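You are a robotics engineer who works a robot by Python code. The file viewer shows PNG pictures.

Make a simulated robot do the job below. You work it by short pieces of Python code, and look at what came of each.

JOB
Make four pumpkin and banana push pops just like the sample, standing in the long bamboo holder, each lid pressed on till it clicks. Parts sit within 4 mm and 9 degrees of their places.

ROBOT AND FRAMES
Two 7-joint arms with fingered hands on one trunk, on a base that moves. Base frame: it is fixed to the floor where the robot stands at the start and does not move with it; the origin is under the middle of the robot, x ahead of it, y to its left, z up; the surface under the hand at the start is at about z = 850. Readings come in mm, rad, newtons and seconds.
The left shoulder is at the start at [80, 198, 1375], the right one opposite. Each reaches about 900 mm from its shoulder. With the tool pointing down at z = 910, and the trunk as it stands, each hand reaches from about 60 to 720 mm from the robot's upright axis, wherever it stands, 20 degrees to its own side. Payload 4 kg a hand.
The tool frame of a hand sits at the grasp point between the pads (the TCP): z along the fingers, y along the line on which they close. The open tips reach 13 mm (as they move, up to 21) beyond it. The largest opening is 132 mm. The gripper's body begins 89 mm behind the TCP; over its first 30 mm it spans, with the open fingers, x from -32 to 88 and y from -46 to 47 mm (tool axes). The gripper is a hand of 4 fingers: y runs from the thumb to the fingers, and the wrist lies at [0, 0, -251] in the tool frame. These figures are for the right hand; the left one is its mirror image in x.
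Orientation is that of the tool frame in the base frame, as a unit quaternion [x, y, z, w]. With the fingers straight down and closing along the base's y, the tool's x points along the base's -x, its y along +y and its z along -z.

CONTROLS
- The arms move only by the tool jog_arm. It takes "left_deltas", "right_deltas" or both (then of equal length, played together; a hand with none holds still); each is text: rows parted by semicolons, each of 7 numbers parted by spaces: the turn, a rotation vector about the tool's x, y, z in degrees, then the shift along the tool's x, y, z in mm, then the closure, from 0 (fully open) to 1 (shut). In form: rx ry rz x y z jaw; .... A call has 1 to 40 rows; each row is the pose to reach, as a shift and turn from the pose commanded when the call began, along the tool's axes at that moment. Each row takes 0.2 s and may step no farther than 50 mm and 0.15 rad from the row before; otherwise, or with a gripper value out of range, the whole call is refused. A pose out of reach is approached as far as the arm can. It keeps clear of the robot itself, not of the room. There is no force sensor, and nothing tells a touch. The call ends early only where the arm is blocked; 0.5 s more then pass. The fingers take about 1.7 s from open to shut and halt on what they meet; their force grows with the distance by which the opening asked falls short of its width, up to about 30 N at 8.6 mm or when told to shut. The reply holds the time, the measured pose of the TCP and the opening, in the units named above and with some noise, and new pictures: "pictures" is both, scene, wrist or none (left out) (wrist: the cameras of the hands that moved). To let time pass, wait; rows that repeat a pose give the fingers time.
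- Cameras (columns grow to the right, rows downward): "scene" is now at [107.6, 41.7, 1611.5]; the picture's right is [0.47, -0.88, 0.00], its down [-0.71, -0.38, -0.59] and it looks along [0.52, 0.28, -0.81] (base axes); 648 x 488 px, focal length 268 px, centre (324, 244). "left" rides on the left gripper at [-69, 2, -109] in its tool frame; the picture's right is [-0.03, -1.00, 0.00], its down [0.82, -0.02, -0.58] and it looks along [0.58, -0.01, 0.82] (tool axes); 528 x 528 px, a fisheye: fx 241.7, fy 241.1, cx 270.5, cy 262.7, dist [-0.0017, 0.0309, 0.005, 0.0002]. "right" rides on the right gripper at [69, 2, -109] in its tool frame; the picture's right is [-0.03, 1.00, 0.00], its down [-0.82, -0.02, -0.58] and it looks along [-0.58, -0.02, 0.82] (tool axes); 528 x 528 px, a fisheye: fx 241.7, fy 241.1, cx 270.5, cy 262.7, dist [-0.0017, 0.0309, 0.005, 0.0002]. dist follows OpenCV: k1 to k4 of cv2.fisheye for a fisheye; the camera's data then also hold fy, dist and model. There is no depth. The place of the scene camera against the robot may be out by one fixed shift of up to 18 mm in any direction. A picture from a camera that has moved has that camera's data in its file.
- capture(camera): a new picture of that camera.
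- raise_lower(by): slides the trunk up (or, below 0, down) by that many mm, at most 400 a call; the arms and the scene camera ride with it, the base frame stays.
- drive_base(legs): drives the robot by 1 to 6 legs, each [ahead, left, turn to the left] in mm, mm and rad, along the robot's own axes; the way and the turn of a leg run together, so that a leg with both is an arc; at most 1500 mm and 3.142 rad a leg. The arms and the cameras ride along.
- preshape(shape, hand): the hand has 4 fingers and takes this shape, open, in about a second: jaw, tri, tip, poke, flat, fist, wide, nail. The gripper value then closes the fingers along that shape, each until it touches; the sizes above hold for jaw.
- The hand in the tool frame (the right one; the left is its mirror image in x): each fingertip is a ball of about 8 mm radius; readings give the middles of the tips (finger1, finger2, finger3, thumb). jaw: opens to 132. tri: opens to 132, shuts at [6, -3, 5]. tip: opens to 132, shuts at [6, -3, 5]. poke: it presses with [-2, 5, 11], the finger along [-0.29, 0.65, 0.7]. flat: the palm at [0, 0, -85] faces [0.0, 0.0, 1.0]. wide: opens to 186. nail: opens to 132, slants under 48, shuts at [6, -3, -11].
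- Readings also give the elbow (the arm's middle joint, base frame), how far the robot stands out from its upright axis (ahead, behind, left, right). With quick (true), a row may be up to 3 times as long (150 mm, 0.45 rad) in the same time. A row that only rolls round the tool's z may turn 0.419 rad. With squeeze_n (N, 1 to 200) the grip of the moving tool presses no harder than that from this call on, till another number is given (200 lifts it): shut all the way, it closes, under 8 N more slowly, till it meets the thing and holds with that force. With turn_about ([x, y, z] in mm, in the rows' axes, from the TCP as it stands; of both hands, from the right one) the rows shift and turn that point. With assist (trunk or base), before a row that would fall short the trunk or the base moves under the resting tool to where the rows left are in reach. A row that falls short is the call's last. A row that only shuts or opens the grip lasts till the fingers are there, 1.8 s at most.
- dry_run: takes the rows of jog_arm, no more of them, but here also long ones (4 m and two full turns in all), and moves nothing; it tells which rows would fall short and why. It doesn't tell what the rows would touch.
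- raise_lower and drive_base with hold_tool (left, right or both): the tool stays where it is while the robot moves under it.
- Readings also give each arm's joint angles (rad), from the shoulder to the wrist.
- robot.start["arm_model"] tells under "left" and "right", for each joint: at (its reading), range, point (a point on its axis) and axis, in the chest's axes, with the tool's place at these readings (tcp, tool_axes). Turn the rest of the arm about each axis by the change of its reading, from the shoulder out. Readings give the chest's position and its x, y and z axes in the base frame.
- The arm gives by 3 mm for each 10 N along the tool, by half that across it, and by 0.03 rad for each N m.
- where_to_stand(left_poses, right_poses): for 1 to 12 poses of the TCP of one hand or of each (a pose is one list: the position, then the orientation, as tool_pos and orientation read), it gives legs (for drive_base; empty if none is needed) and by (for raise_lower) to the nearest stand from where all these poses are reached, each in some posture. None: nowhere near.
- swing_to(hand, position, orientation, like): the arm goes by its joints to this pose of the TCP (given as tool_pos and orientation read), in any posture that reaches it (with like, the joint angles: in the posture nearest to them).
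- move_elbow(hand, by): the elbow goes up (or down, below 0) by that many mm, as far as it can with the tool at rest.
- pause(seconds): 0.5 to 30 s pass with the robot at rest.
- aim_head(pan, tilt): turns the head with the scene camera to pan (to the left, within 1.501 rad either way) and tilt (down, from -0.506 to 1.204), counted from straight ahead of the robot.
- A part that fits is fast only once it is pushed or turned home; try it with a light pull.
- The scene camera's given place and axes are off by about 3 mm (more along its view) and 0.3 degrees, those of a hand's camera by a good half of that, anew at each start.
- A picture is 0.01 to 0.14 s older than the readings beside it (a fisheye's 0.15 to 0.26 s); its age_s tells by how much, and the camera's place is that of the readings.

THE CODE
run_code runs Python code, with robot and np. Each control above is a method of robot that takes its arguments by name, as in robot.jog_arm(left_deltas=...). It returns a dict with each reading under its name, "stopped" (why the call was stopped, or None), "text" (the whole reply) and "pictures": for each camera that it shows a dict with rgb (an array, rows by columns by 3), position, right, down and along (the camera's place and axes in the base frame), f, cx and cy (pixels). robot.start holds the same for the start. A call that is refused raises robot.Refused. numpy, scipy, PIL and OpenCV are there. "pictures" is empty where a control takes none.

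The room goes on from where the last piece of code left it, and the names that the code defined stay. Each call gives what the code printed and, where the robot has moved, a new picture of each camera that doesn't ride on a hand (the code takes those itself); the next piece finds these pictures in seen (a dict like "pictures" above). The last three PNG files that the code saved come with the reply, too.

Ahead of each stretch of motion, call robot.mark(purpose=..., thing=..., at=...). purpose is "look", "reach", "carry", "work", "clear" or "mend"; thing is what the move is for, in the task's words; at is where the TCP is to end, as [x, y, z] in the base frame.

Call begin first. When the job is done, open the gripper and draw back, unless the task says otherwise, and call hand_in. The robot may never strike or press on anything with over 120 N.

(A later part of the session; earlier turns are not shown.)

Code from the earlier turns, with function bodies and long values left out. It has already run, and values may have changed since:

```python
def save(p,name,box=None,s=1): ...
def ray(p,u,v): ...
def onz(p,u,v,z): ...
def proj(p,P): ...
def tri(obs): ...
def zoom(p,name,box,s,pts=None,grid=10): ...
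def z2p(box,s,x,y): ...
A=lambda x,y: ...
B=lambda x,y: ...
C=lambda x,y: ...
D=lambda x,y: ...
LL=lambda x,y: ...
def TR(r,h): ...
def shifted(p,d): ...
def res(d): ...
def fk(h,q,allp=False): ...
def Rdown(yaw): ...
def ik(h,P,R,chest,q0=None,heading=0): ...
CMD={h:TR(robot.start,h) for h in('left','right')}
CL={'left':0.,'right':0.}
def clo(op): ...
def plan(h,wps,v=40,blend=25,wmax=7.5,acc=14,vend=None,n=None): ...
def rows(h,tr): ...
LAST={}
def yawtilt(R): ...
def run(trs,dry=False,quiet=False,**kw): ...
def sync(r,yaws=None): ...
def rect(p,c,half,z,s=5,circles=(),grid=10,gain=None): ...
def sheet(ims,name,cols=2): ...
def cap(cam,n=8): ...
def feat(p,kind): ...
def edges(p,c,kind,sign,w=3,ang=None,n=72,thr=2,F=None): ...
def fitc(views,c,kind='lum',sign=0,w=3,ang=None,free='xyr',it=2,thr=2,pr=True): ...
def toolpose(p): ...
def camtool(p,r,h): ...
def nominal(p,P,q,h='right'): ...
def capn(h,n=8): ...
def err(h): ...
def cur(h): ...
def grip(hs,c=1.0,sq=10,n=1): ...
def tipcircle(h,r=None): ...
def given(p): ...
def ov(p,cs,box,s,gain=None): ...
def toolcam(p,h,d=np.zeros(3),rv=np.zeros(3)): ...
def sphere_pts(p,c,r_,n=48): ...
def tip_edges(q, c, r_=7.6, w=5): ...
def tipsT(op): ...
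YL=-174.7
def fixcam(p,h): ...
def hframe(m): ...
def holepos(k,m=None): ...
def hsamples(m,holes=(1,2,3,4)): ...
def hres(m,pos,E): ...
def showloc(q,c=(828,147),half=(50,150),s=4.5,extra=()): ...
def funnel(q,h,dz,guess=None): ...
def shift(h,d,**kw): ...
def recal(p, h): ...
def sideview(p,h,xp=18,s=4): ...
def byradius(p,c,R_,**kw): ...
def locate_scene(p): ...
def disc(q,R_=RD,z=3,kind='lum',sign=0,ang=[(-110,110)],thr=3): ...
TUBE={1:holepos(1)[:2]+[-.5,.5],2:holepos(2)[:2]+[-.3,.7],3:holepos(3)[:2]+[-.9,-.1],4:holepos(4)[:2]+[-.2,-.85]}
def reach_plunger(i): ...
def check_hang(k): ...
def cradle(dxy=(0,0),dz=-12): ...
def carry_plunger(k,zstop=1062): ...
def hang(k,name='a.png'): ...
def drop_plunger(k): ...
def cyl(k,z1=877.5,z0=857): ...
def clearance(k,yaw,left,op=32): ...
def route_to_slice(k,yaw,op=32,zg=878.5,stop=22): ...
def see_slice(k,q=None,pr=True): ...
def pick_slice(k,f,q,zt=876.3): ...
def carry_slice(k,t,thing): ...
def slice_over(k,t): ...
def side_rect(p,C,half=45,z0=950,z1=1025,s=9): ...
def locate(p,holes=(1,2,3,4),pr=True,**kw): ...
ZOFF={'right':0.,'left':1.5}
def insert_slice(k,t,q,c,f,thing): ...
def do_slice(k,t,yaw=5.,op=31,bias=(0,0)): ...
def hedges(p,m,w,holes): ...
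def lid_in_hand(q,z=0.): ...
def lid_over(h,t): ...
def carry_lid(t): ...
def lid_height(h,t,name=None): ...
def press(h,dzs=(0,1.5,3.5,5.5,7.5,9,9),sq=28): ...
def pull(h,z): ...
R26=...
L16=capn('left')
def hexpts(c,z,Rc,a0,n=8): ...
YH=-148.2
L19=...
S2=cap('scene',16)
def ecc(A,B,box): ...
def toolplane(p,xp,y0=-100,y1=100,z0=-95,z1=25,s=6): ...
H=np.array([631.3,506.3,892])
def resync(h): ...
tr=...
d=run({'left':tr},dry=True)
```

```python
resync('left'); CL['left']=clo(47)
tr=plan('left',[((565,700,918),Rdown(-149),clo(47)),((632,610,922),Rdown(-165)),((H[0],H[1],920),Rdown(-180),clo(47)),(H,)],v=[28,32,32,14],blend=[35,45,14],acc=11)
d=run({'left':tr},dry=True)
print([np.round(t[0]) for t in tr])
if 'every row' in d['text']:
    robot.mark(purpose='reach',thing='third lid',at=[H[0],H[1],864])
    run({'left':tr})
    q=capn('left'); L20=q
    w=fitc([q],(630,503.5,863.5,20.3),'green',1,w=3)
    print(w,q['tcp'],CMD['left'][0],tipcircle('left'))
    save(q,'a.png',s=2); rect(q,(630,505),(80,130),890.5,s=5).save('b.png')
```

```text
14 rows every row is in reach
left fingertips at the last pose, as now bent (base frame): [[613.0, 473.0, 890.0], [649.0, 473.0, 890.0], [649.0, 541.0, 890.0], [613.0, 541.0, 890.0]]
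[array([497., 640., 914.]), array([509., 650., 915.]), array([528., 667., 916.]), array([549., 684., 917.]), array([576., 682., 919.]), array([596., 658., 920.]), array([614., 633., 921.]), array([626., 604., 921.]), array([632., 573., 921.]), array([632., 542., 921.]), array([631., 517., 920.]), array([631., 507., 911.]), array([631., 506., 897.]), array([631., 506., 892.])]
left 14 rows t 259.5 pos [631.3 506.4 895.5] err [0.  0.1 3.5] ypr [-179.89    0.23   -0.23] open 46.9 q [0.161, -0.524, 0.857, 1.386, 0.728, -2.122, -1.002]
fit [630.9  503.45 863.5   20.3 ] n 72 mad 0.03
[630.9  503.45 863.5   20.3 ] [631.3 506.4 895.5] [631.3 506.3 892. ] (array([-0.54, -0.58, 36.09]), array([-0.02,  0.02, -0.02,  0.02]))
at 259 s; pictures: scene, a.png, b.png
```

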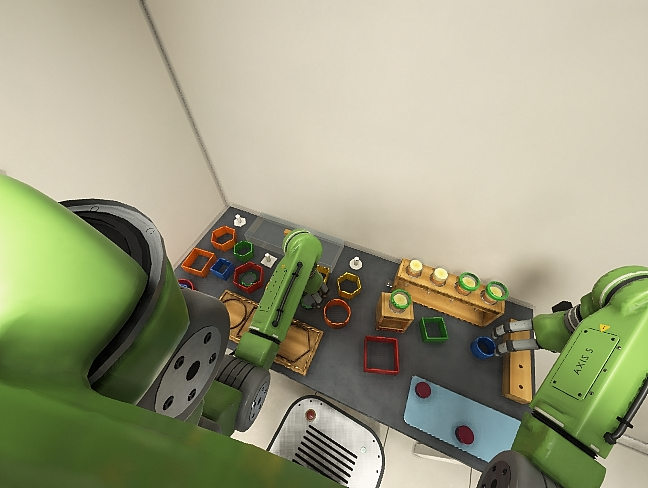

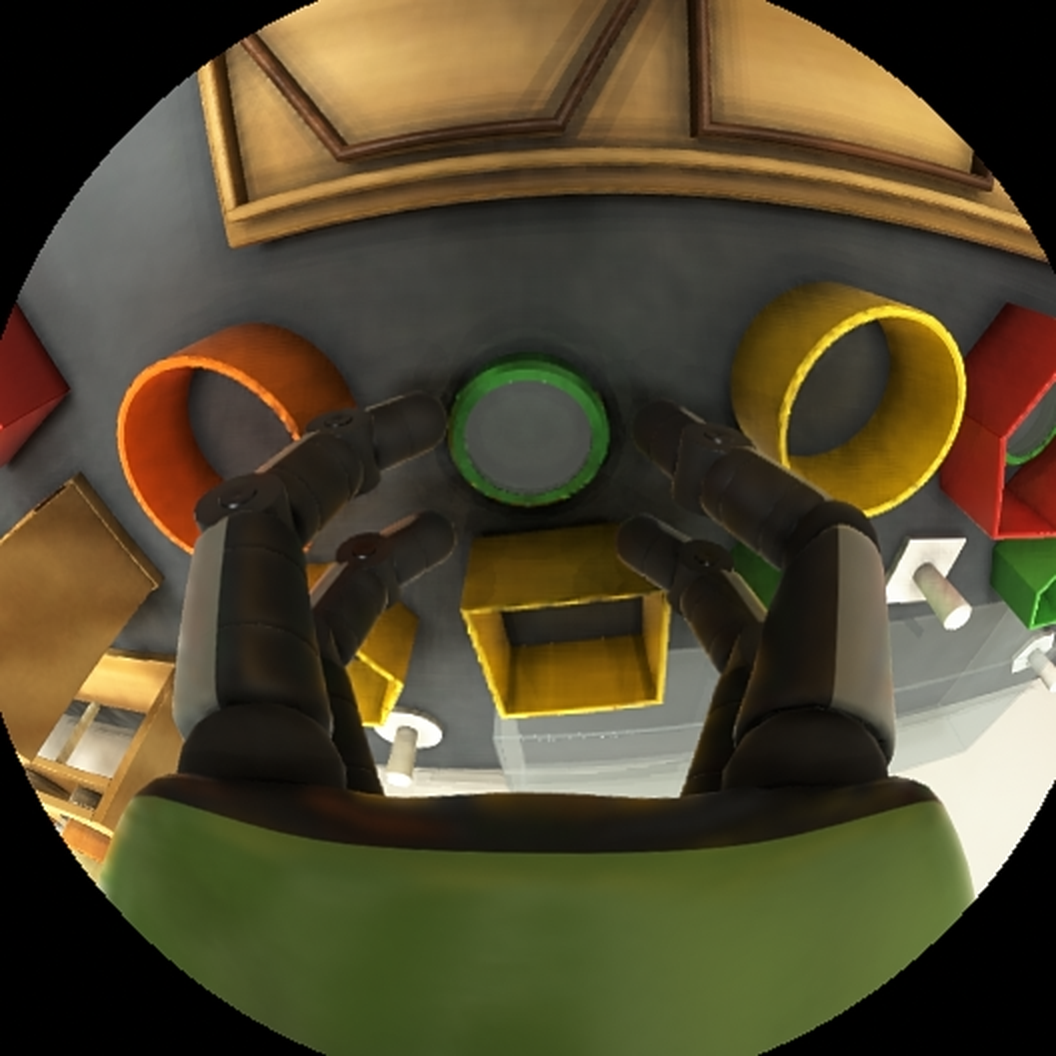

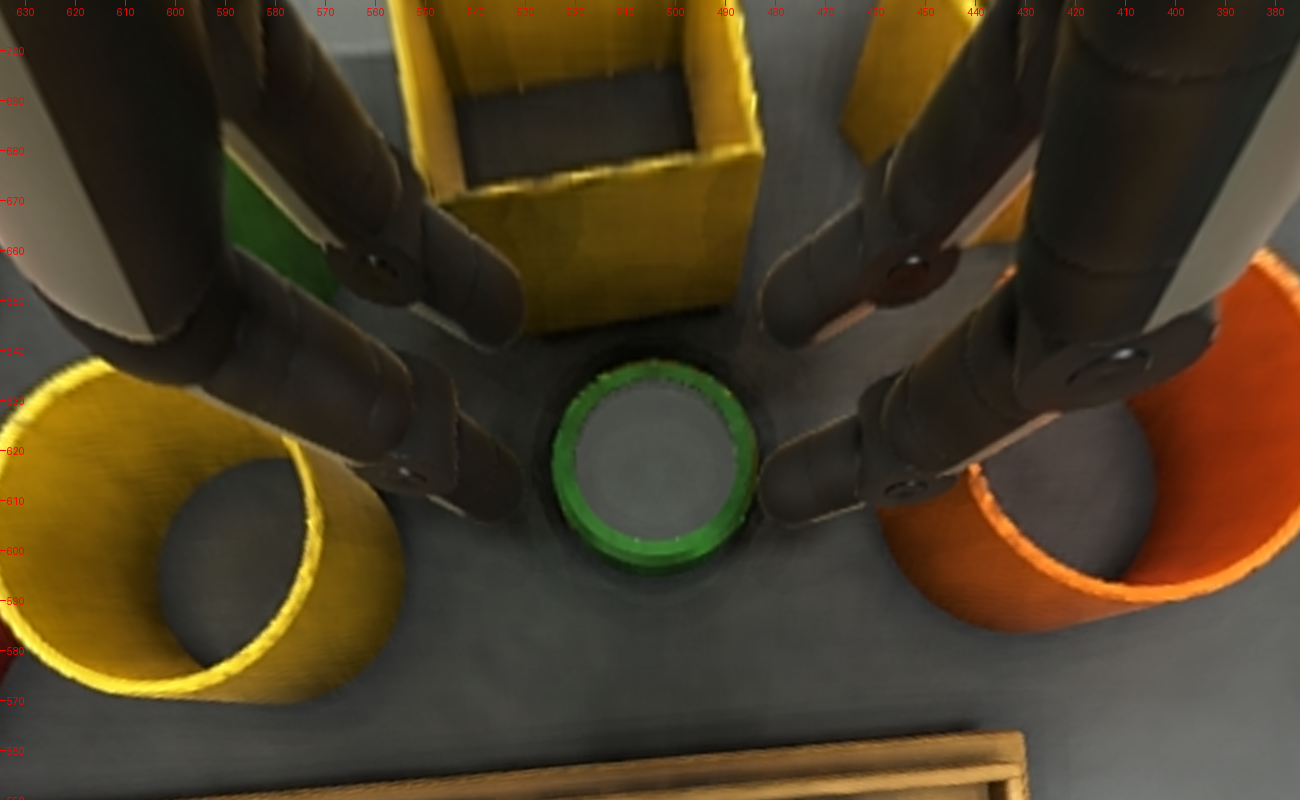

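```python
T=CMD['left'][0]+[0.1,-2.9,0]; T[2]=860.6
robot.mark(purpose='reach',thing='third lid',at=[T[0],T[1],863.5])
tr=plan('left',[(np.r_[T[:2],880],),(T,)],v=10,acc=7,blend=5)
run({'left':tr})
q=capn('left'); L21=q; w=fitc([q],(630.9,503.5,863.5,20.3),'green',1,w=3); X=byradius(q,w,20.3,kind='green',sign=1,w=2)
print('lid rel tcp',X-q['tcp'],LAST['left_fingertips'])
ov(q,[w],(195,155,345,295),6).save('a.png')
```

```text
left 5 rows t 261.3 pos [631.8 503.7 864.3] err [0.4 0.3 3.7] ypr [-179.89    0.23   -0.11] open 47.3 q [0.152, -0.482, 0.777, 1.346, 0.663, -2.004, -1.059]
fit [631.   503.32 863.5   20.11] n 72 mad 0.09
lid rel tcp [-0.2  -0.38 -1.8 ] [[-18.5, 30.7, 5.7], [18.0, 30.4, 5.6], [17.7, -31.7, 4.7], [-17.8, -32.3, 4.3]]
at 261 s; pictures: scene, a.png
```

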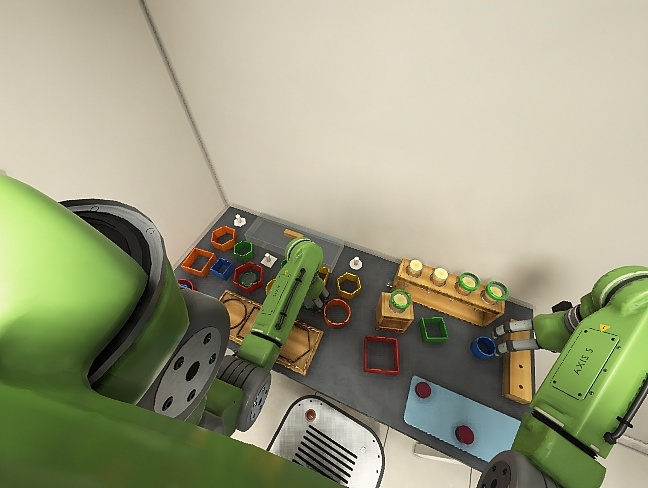

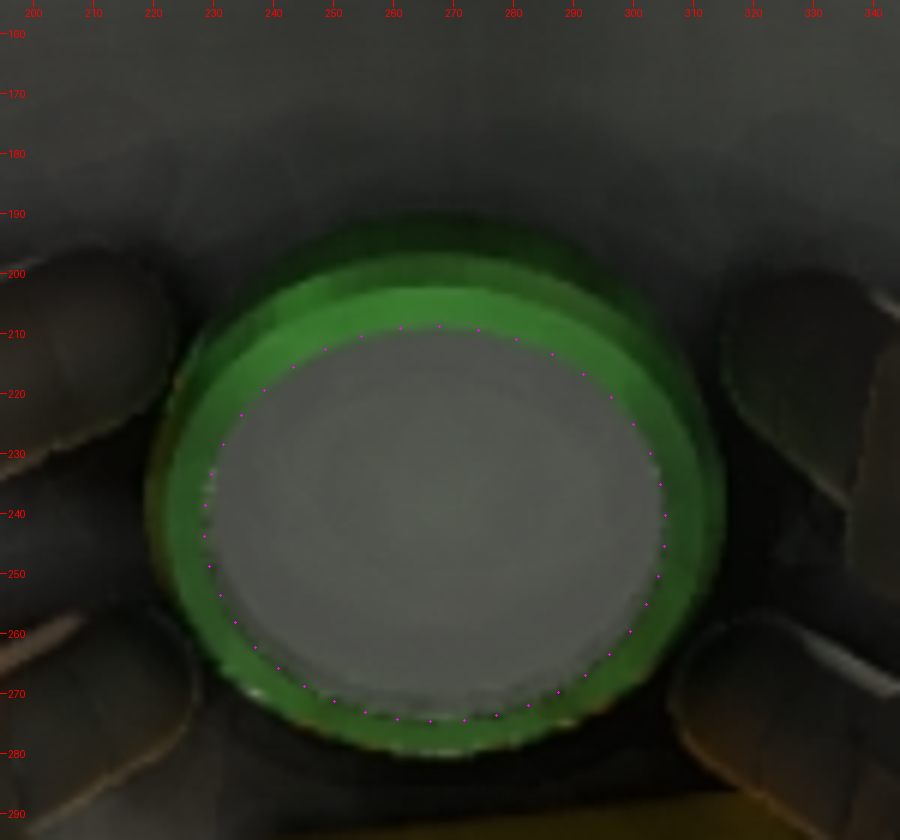

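```python
P,R=CMD['left']
run({'left':[(P-[0,0,.9],R,clo(20))]},squeeze_n=15)
q=capn('left'); c,w=lid_in_hand(q); X=byradius(q,w,20.3,kind='green',sign=1,w=2); print(c,w,'rel',X-q['tcp'],tipcircle('left'),LAST['left_fingertips'])
ov(q,[w],(195,155,345,295),6).save('a.png')
tc=tipcircle('left')[0]; c=CMD['left'][0]
T=np.r_[TUBE[2],1027.5]-Rdown(YL)@np.array([tc[0]*.5,tc[1]*.5,0])+[1.0,1.0,-3]
tr=plan('left',[(c+[0,0,62],),((735,480,985),),((808,370,1040),Rdown(YL)),(T+[0,0,14],),(T,)],v=[20,40,42,36,10],blend=[18,50,50,9])
d=run({'left':tr},dry=True); print([np.round(t[0]) for t in tr])
```

```text
left 1 rows t 262.4 pos [631.1 502.9 863.4] err [-0.3 -0.5  3.7] ypr [-179.89    0.34   -0.11] open 36.1 q [0.154, -0.48, 0.775, 1.344, 0.661, -2.0, -1.063]
[631.06 502.58 863.4 ] [630.28 502.63 863.4   20.08] rel [-0.08 -0.27 -1.21] (array([-0.04,  0.32, 30.65]), array([ 0.33, -0.33,  0.31, -0.31])) [[-18.5, 25.2, 3.9], [18.0, 24.7, 4.9], [19.0, -24.1, 3.6], [-18.7, -23.6, 5.3]]
18 rows every row is in reach
left fingertips at the last pose, as now bent (base frame): [[809.0, 157.0, 1023.0], [845.0, 160.0, 1024.0], [840.0, 209.0, 1024.0], [803.0, 206.0, 1023.0]]
[array([631., 503., 867.]), array([631., 503., 885.]), array([631., 503., 905.]), array([638., 502., 924.]), array([662., 496., 940.]), array([695., 489., 961.]), array([727., 476., 981.]), array([754., 451., 999.]), array([ 775.,  419., 1015.]), array([ 795.,  386., 1030.]), array([ 807.,  351., 1038.]), array([ 813.,  316., 1040.]), array([ 816.,  280., 1039.]), array([ 820.,  245., 1039.]), array([ 823.,  211., 1039.]), array([ 825.,  190., 1038.]), array([ 825.,  184., 1031.]), array([ 825.,  184., 1024.])]
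at 262 s; pictures: scene, a.png
```

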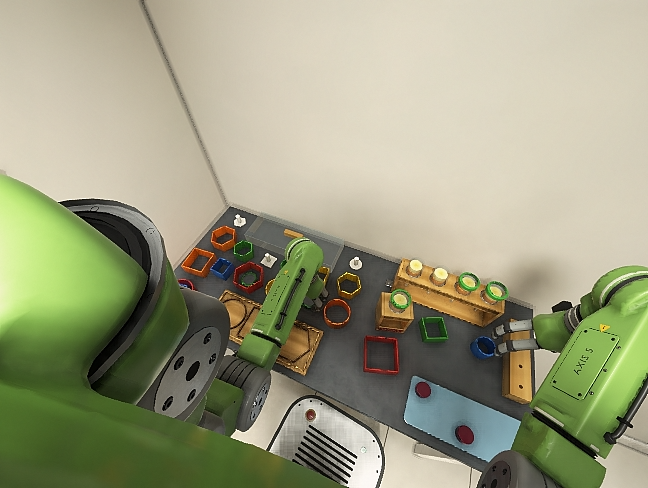

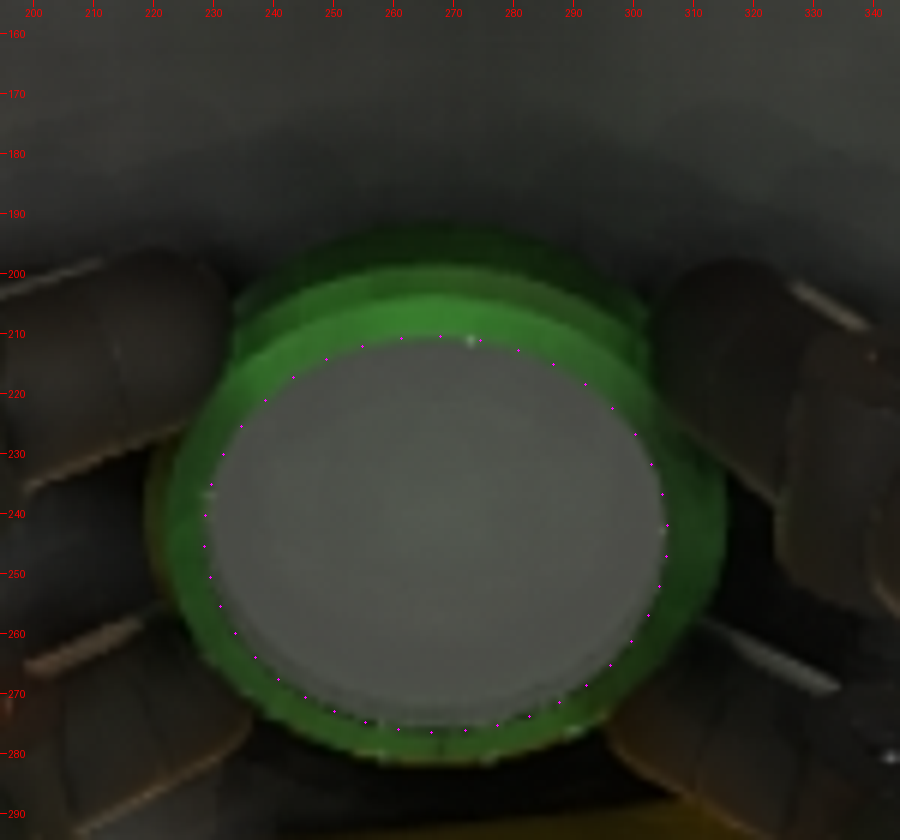

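```python
ZOFF['left']=3.4
robot.mark(purpose='carry',thing='lid onto its push pop',at=[T[0],T[1],1013])
run({'left':tr})
q,c,w,im=lid_over('left',2); L22=q
im.save('a.png'); save(q,'b.png',s=2)
```

```text
left 18 rows t 266.5 pos [ 824.4  184.3 1026.6] err [-0.81  0.59  2.1 ] ypr [-174.84   -0.22   -0.24] open 35.9 q [-0.499, 0.586, 0.679, 0.449, 0.731, -2.128, -0.253]
locate d [-0.47 -1.26  1.25] (free [-0.87 -1.14  2.66] ) n 222 mad 0.21
tips [ 823.92  182.72 1027.85] window [ 823.21  182.86 1027.85   19.96] to go (tips) [ 0.29 -0.17] (window) [ 0.99 -0.32] cmd-true [ 1.28  0.67 -3.35]
at 266 s; pictures: scene, a.png, b.png
```

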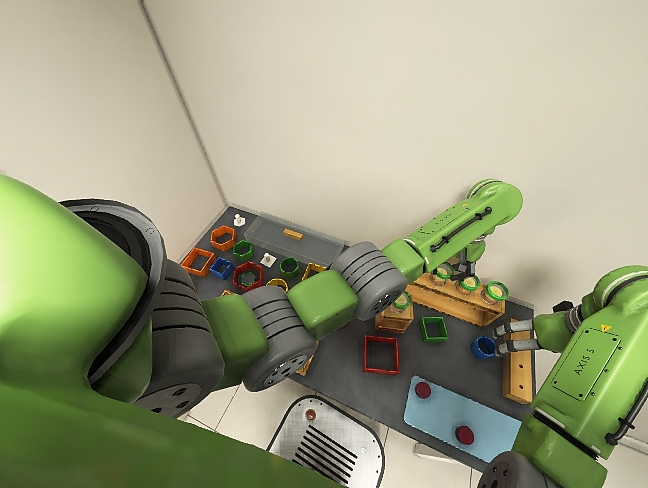

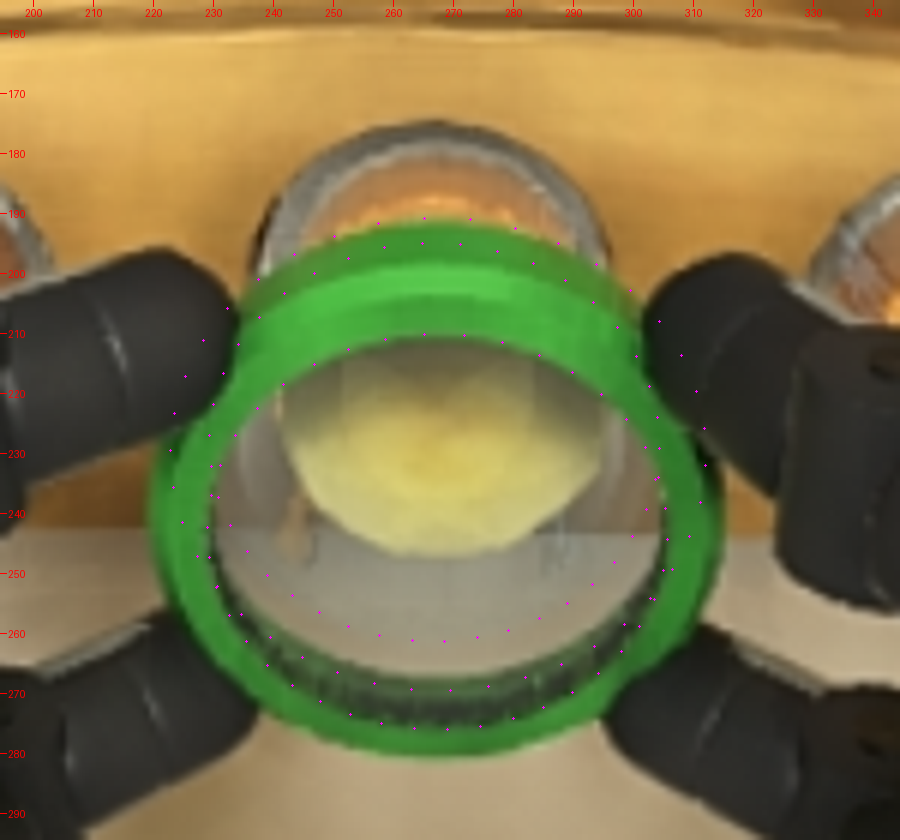

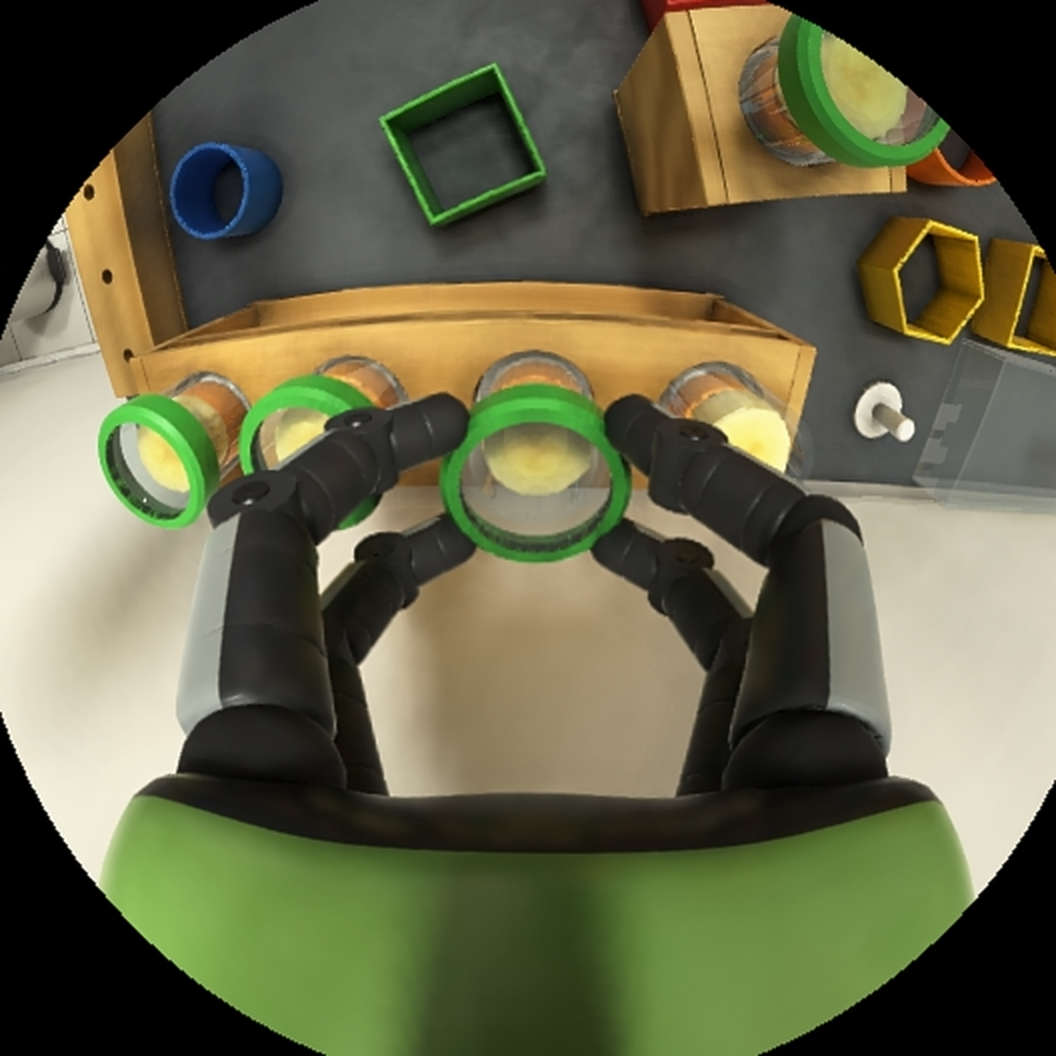

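```python
T=CMD['left'][0]+[0.3,-0.2,0]; T[2]=1010.8
robot.mark(purpose='carry',thing='lid onto its push pop',at=[T[0],T[1],1014])
run({'left':plan('left',[(T,)],v=4,acc=4)})
q,im=lid_height('left',2); L23=q; im.save('a.png')
print(fitc([q],(*TUBE[2],1013.5,20.3),'green',1,w=2.5))
print(fitc([q],(*TUBE[4],1013.5,20.3),'green',1,w=2.5))
print(fitc([q],(694,257,1013.5,20.3),'green',1,w=2.5))
```

```text
left 5 rows t 268.0 pos [ 825.5  181.7 1014.9] err [-0.01 -1.81  4.1 ] ypr [-174.84   -0.11   -0.12] open 35.6 q [-0.499, 0.6, 0.616, 0.478, 0.712, -2.094, -0.271]
free d [-1.66  0.9   1.26] tcp [ 823.84  182.6  1016.16] window [ 823.09  182.68 1016.15   19.91] lid top by size [ 824.18  182.78 1014.34] rel tcp [ 0.34  0.18 -1.82] tips [[-18.5, 25.2, 3.9], [18.0, 24.7, 4.9], [19.0, -24.1, 3.6], [-18.7, -23.6, 5.3]]
fit [ 824.69  182.83 1013.5    20.4 ] n 72 mad 0.09
[ 824.69  182.83 1013.5    20.4 ]
fit [ 836.85   42.38 1013.5    20.17] n 72 mad 0.08
[ 836.85   42.38 1013.5    20.17]
fit [ 693.62  258.09 1013.5    20.48] n 25 mad 0.04
[ 693.62  258.09 1013.5    20.48]
at 268 s; pictures: scene, a.png
```

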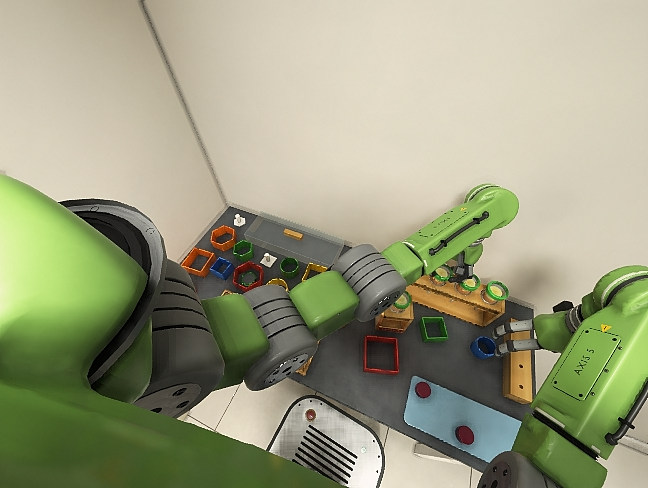

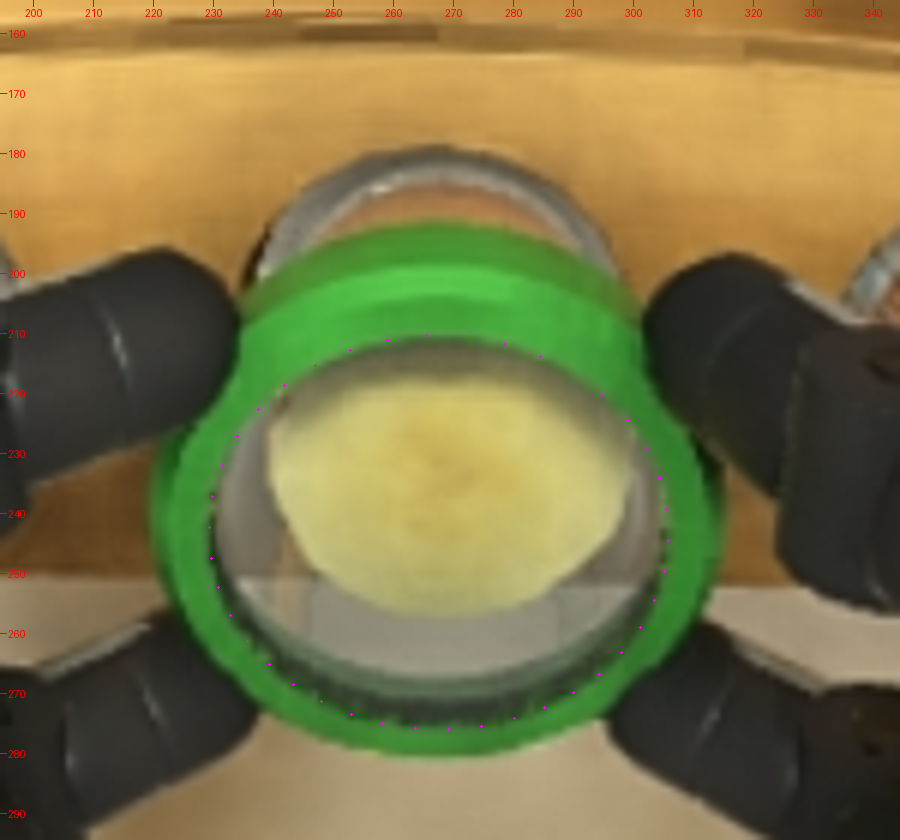

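```python
press('left')
q,im=lid_height('left',2); L24=q; im.save('a.png')
print(fitc([q],(*TUBE[2],1013.5,20.3),'green',1,w=2.5))
```

```text
left 7 rows t 269.9 pos [ 826.4  181.8 1013.1] err [ 0.89 -1.71 11.3 ] ypr [-174.96    0.46    0.02] open 35.6 q [-0.499, 0.604, 0.604, 0.482, 0.7, -2.077, -0.283]
free d [-2.13  0.34  1.28] tcp [ 824.27  182.14 1014.38] window [ 823.88  182.11 1014.37   20.17] lid top by size [ 824.14  182.14 1013.94] rel tcp [-0.12 -0.01 -0.44] tips [[-17.9, 23.5, 3.9], [18.2, 24.0, 4.0], [17.4, -22.8, 4.6], [-19.2, -23.3, 4.0]]
fit [ 824.42  182.16 1013.5    20.33] n 72 mad 0.03
[ 824.42  182.16 1013.5    20.33]
at 270 s; pictures: scene, a.png
```

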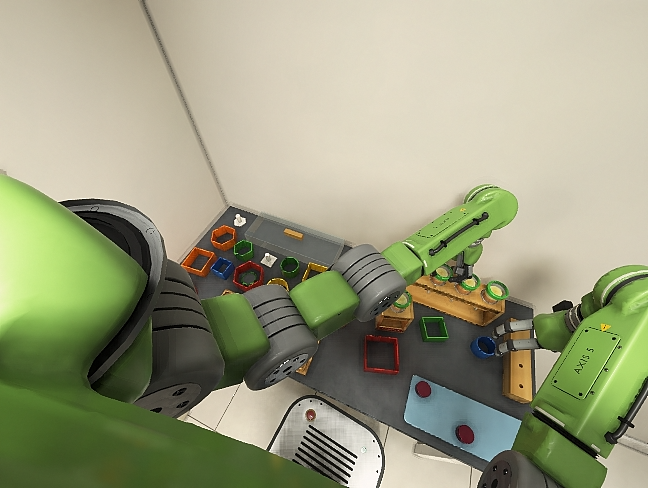

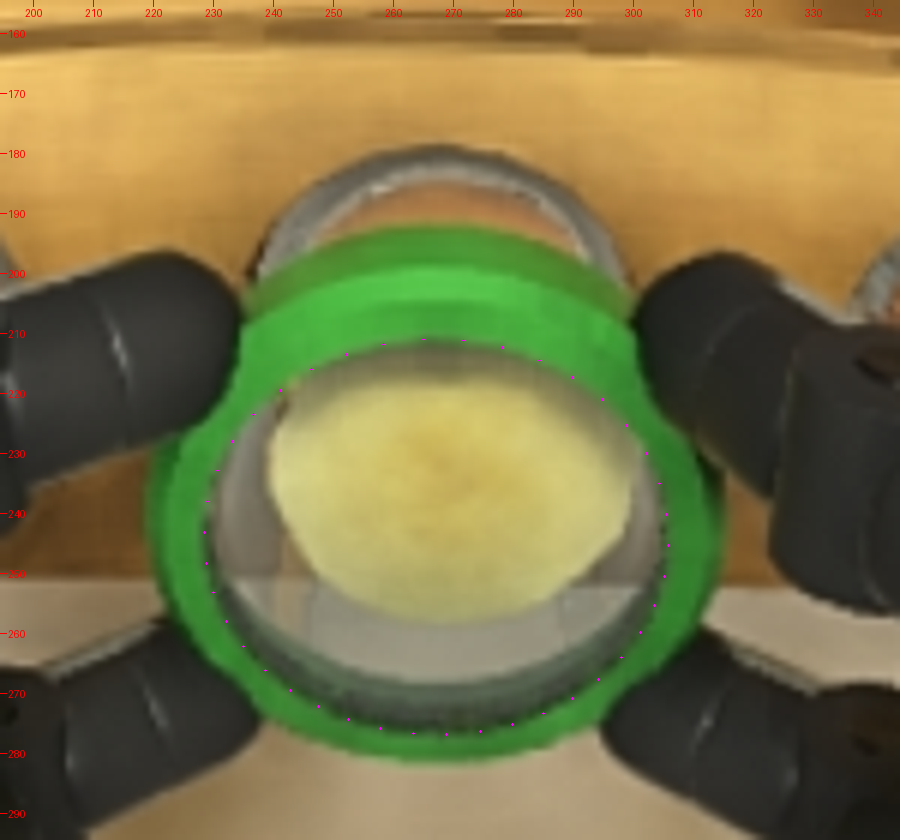

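```python
pull('left',1017.5)
q,im=lid_height('left',2); L25=q
sheet([ov(L24,[],(205,165,335,290),6),ov(L25,[],(205,165,335,290),6)],'a.png')
```

```text
left 5 rows t 272.1 pos [ 823.3  183.4 1021.2] err [-2.21 -0.11  3.7 ] ypr [-174.84    0.12   -0.11] open 35.5 q [-0.497, 0.578, 0.656, 0.482, 0.728, -2.119, -0.258]
free d [ 0.65 -0.39  0.31] tcp [ 823.95  183.01 1021.51] window [ 823.03  182.67 1021.51   19.97] lid top by size [ 823.94  182.75 1020.02] rel tcp [-0.01 -0.26 -1.49] tips [[-17.9, 23.5, 3.9], [18.2, 24.0, 4.0], [17.4, -22.8, 4.6], [-19.2, -23.3, 4.0]]
at 272 s; pictures: scene, a.png
```

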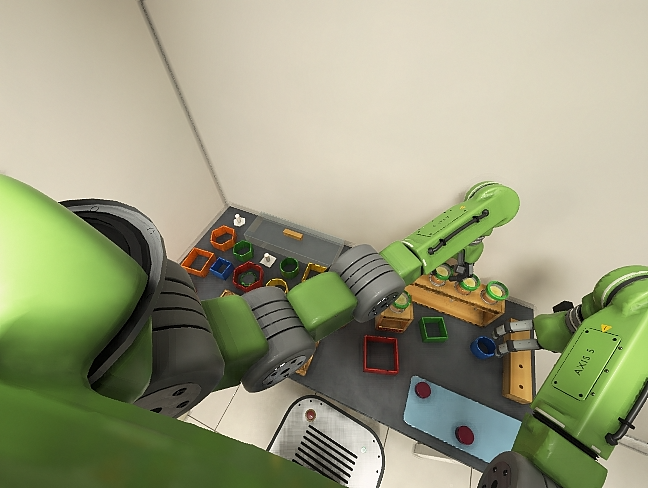

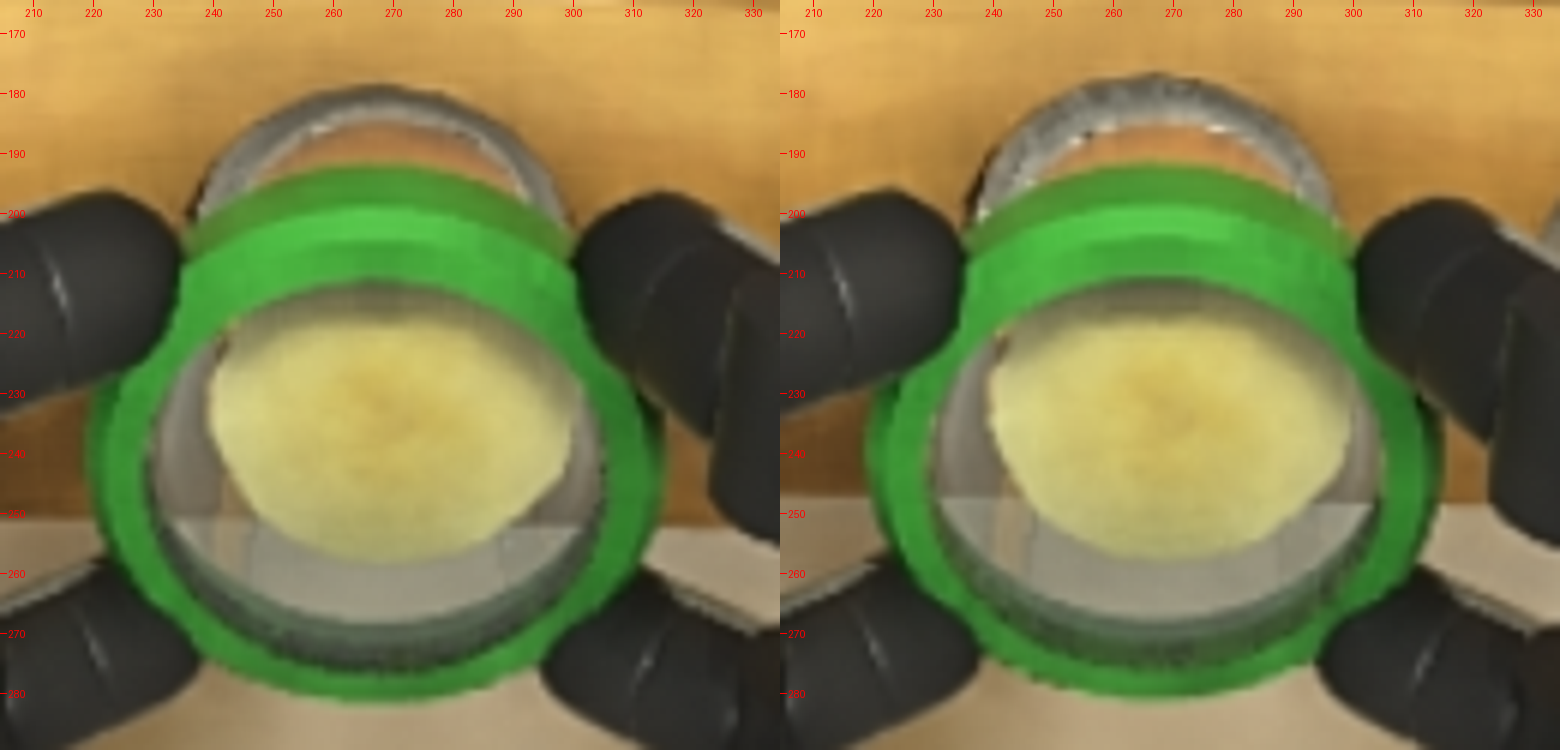

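```python
P,R=CMD['left']
robot.mark(purpose='carry',thing='push pop back into its hole',at=[P[0],P[1],1015])
run({'left':plan('left',[(np.r_[P[:2],1010.6],)],v=4,acc=4)})
P=CMD['left'][0]
robot.mark(purpose='clear',thing='finished push pop',at=[P[0],P[1],1050])
run({'left':[(P,R,clo(46))]})
q=locate(capn('left')); L26=q; print(fitc([q],(*TUBE[2],1013.5,20.3),'green',1,w=2.5))
ov(q,[],(195,155,345,295),6).save('a.png')
save(capn('right'),'b.png',box=(200,200,520,400),s=5)
```

```text
left 3 rows t 273.2 pos [ 824.6  183.3 1012.5] err [-0.91 -0.21  1.9 ] ypr [-174.84    0.01   -0.23] open 35.5 q [-0.497, 0.585, 0.634, 0.482, 0.714, -2.096, -0.271]
left 1 rows t 274.7 pos [ 824.9  182.4 1013.5] err [-0.61 -1.11  2.9 ] ypr [-174.84    0.01   -0.23] open 44.0 q [-0.497, 0.585, 0.632, 0.48, 0.712, -2.096, -0.271]
locate d [-1.58  1.25  0.46] (free [-1.77  1.35  0.94] ) n 222 mad 0.22
fit [ 824.06  182.4  1013.5    20.2 ] n 72 mad 0.01
[ 824.06  182.4  1013.5    20.2 ]
at 275 s; pictures: scene, a.png, b.png
```

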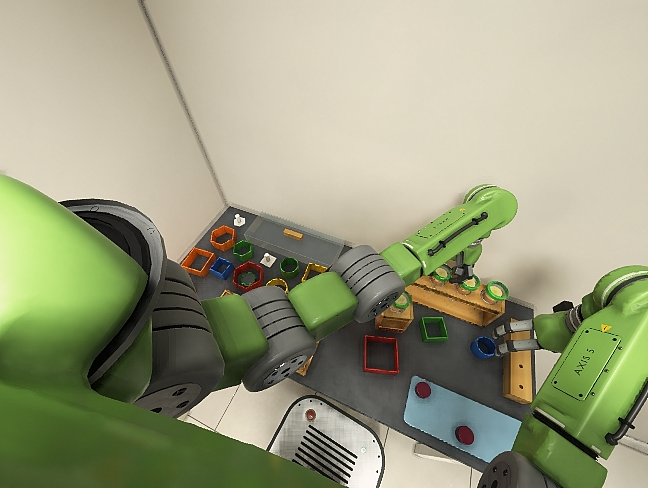

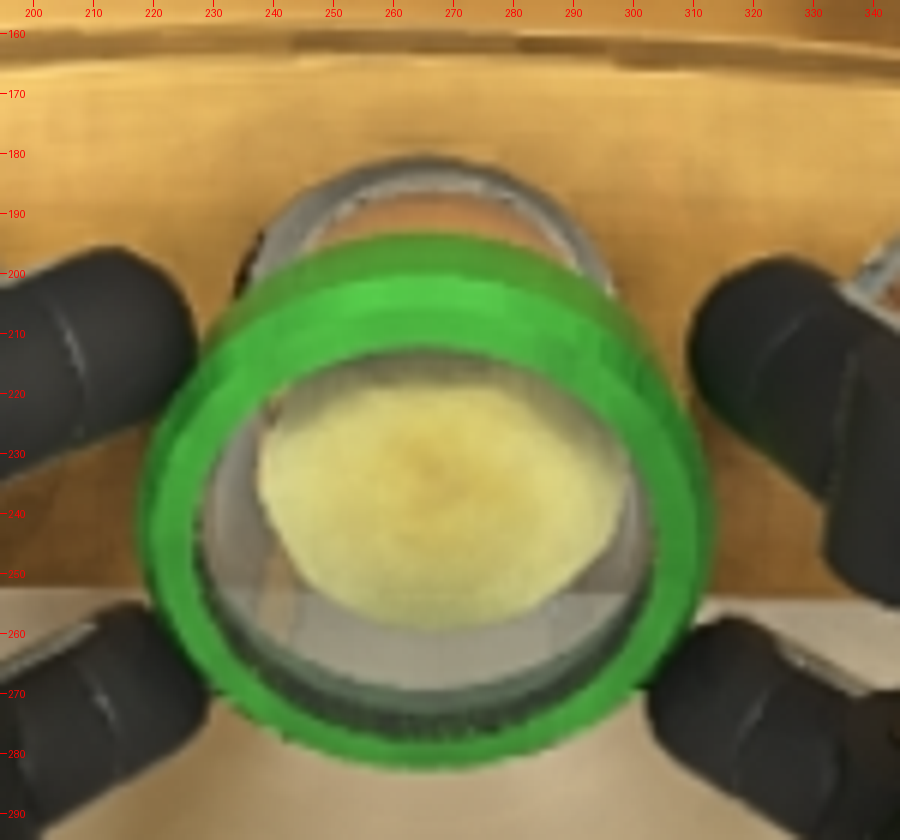

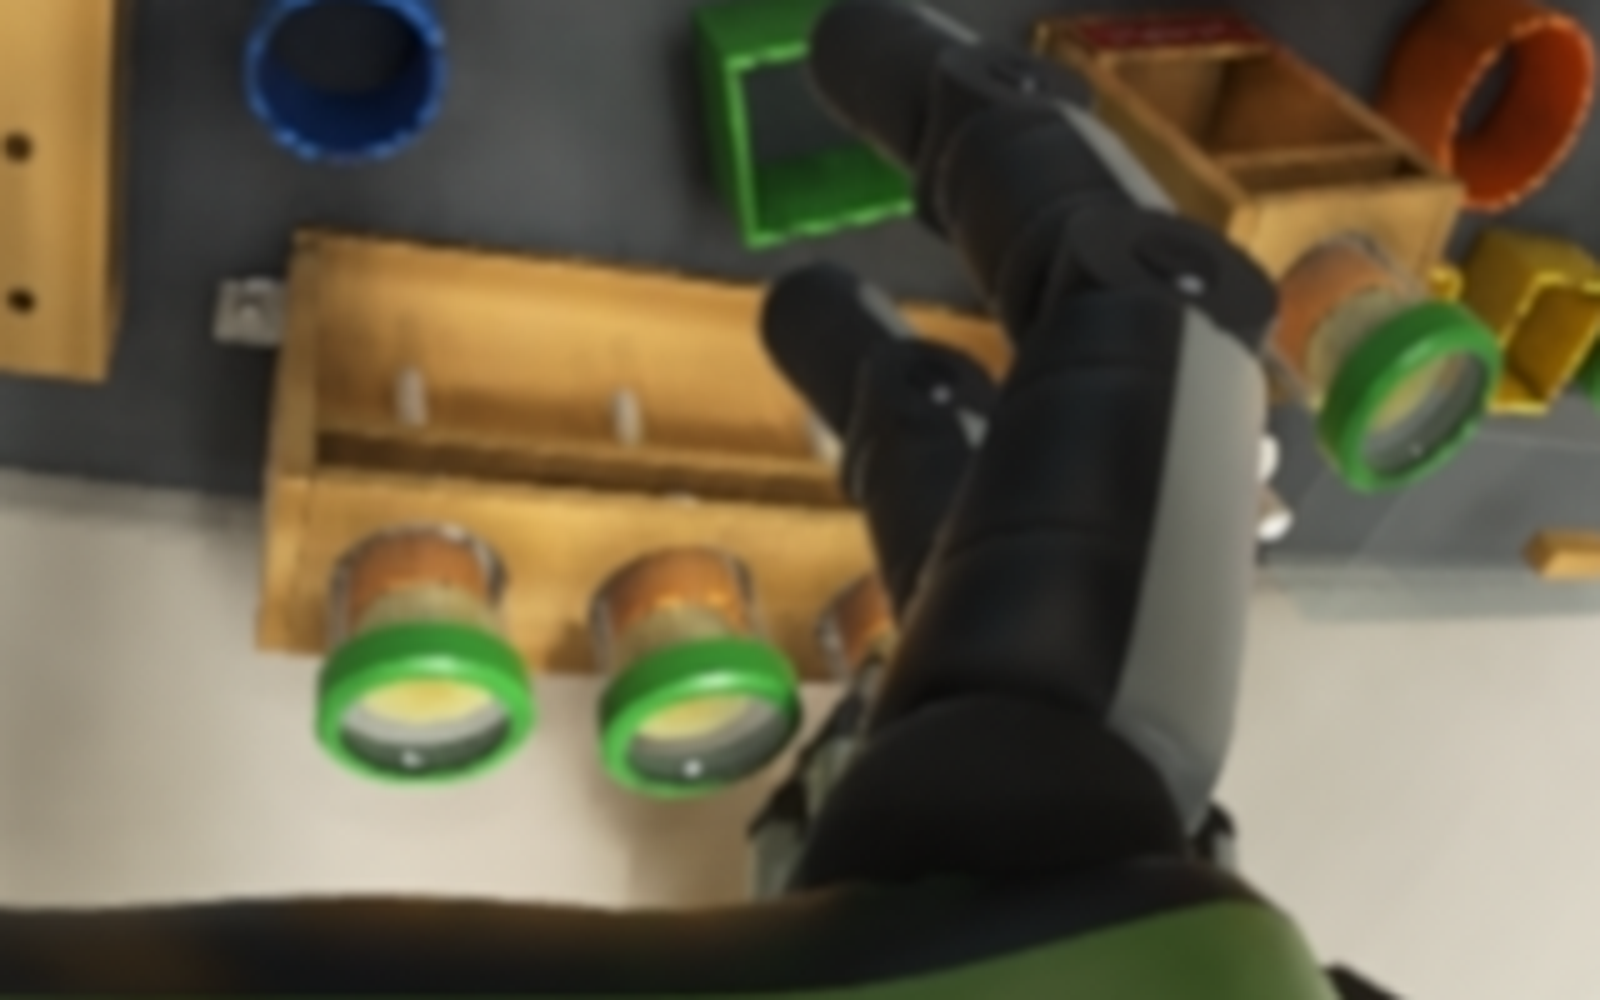

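```python
P,R=CMD['left']
H=np.array([602,714.5,925])
tr=plan('left',[(P+[0,0,34],),((810,370,1042),),((735,600,985),Rdown(-160)),(H,Rdown(YH))],v=[16,42,42,36],blend=[12,60,70])
d=run({'left':tr},dry=True); print([np.round(t[0]) for t in tr])
if 'every row' in d['text']:
    robot.mark(purpose='reach',thing='last lid, inside the red hexagon cutter',at=list(H))
    run({'left':tr})
    r=robot.preshape(shape='flat',hand='left'); LAST.update(r); CL['left']=0.
    print(r['text'])
    q=capn('left'); L27=q; save(q,'a.png',s=2); toolplane(q,-18,z1=45).save('b.png')
```

```text
20 rows every row is in reach
left fingertips at the last pose, as now bent (base frame): [[602.0, 681.0, 925.0], [633.0, 700.0, 925.0], [603.0, 748.0, 925.0], [571.0, 729.0, 924.0]]
[array([ 826.,  184., 1017.]), array([ 826.,  184., 1033.]), array([ 825.,  194., 1044.]), array([ 822.,  222., 1044.]), array([ 819.,  262., 1044.]), array([ 816.,  304., 1043.]), array([ 811.,  345., 1041.]), array([ 803.,  385., 1036.]), array([ 792.,  425., 1028.]), array([ 780.,  463., 1019.]), array([ 767.,  502., 1009.]), array([ 754.,  540., 1000.]), array([738., 577., 989.]), array([719., 607., 979.]), array([696., 633., 968.]), array([671., 655., 956.]), array([646., 677., 945.]), array([622., 698., 934.]), array([607., 710., 927.]), array([602., 714., 925.])]
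left 20 rows t 279.2 pos [601.6 716.4 927.7] err [-0.4  1.9  2.7] ypr [-147.95    0.08    0.14] open 45.6 q [0.752, -0.34, 1.012, 1.087, 0.773, -2.192, -0.997]
time_s: 280.1
left_tool_pos: [601.7, 717.0, 929.0]
left_orientation: [0.961, 0.276, 0.0, 0.0]
left_opening: 0.0
left_shape: flat
left_fingertips: [[-17.9, 30.6, 17.2], [18.0, 12.1, 13.4], [18.1, -11.6, 14.4], [-17.6, 21.6, 3.8]]
left_joint angles: [0.75, -0.344, 1.014, 1.091, 0.775, -2.194, -0.993]
left_elbow: [377.5, 507.4, 1158.8]
right_tool_pos: [678.6, -11.7, 1064.0]
right_orientation: [-0.131, 0.991, -0.001, 0.0]
right_opening: 99.2
right_shape: jaw
right_fingertips: [[17.6, 57.8, 5.7], [-18.1, 57.8, 6.2], [-18.3, -58.5, 4.7], [19.5, -56.7, 5.9]]
right_joint angles: [0.202, -0.571, 1.567, 0.997, 2.037, 2.648, 0.003]
right_elbow: [390.9, 45.9, 1225.6]
trunk travel left (down, up): [-836.0, 4.0]
robot x, y, heading: [241.8, 263.0, -0.001]
stands out: [492.0, 275.0, 513.0, 350.0]
chest position: [243.6, 257.7, 1425.3]
chest axes: [[1.0, 0.0018, -0.0015], [-0.0018, 1.0, -0.0004], [0.0015, 0.0004, 1.0]]
head pan, tilt: [0.494, 0.942]
at 280 s; pictures: scene, a.png, b.png
```

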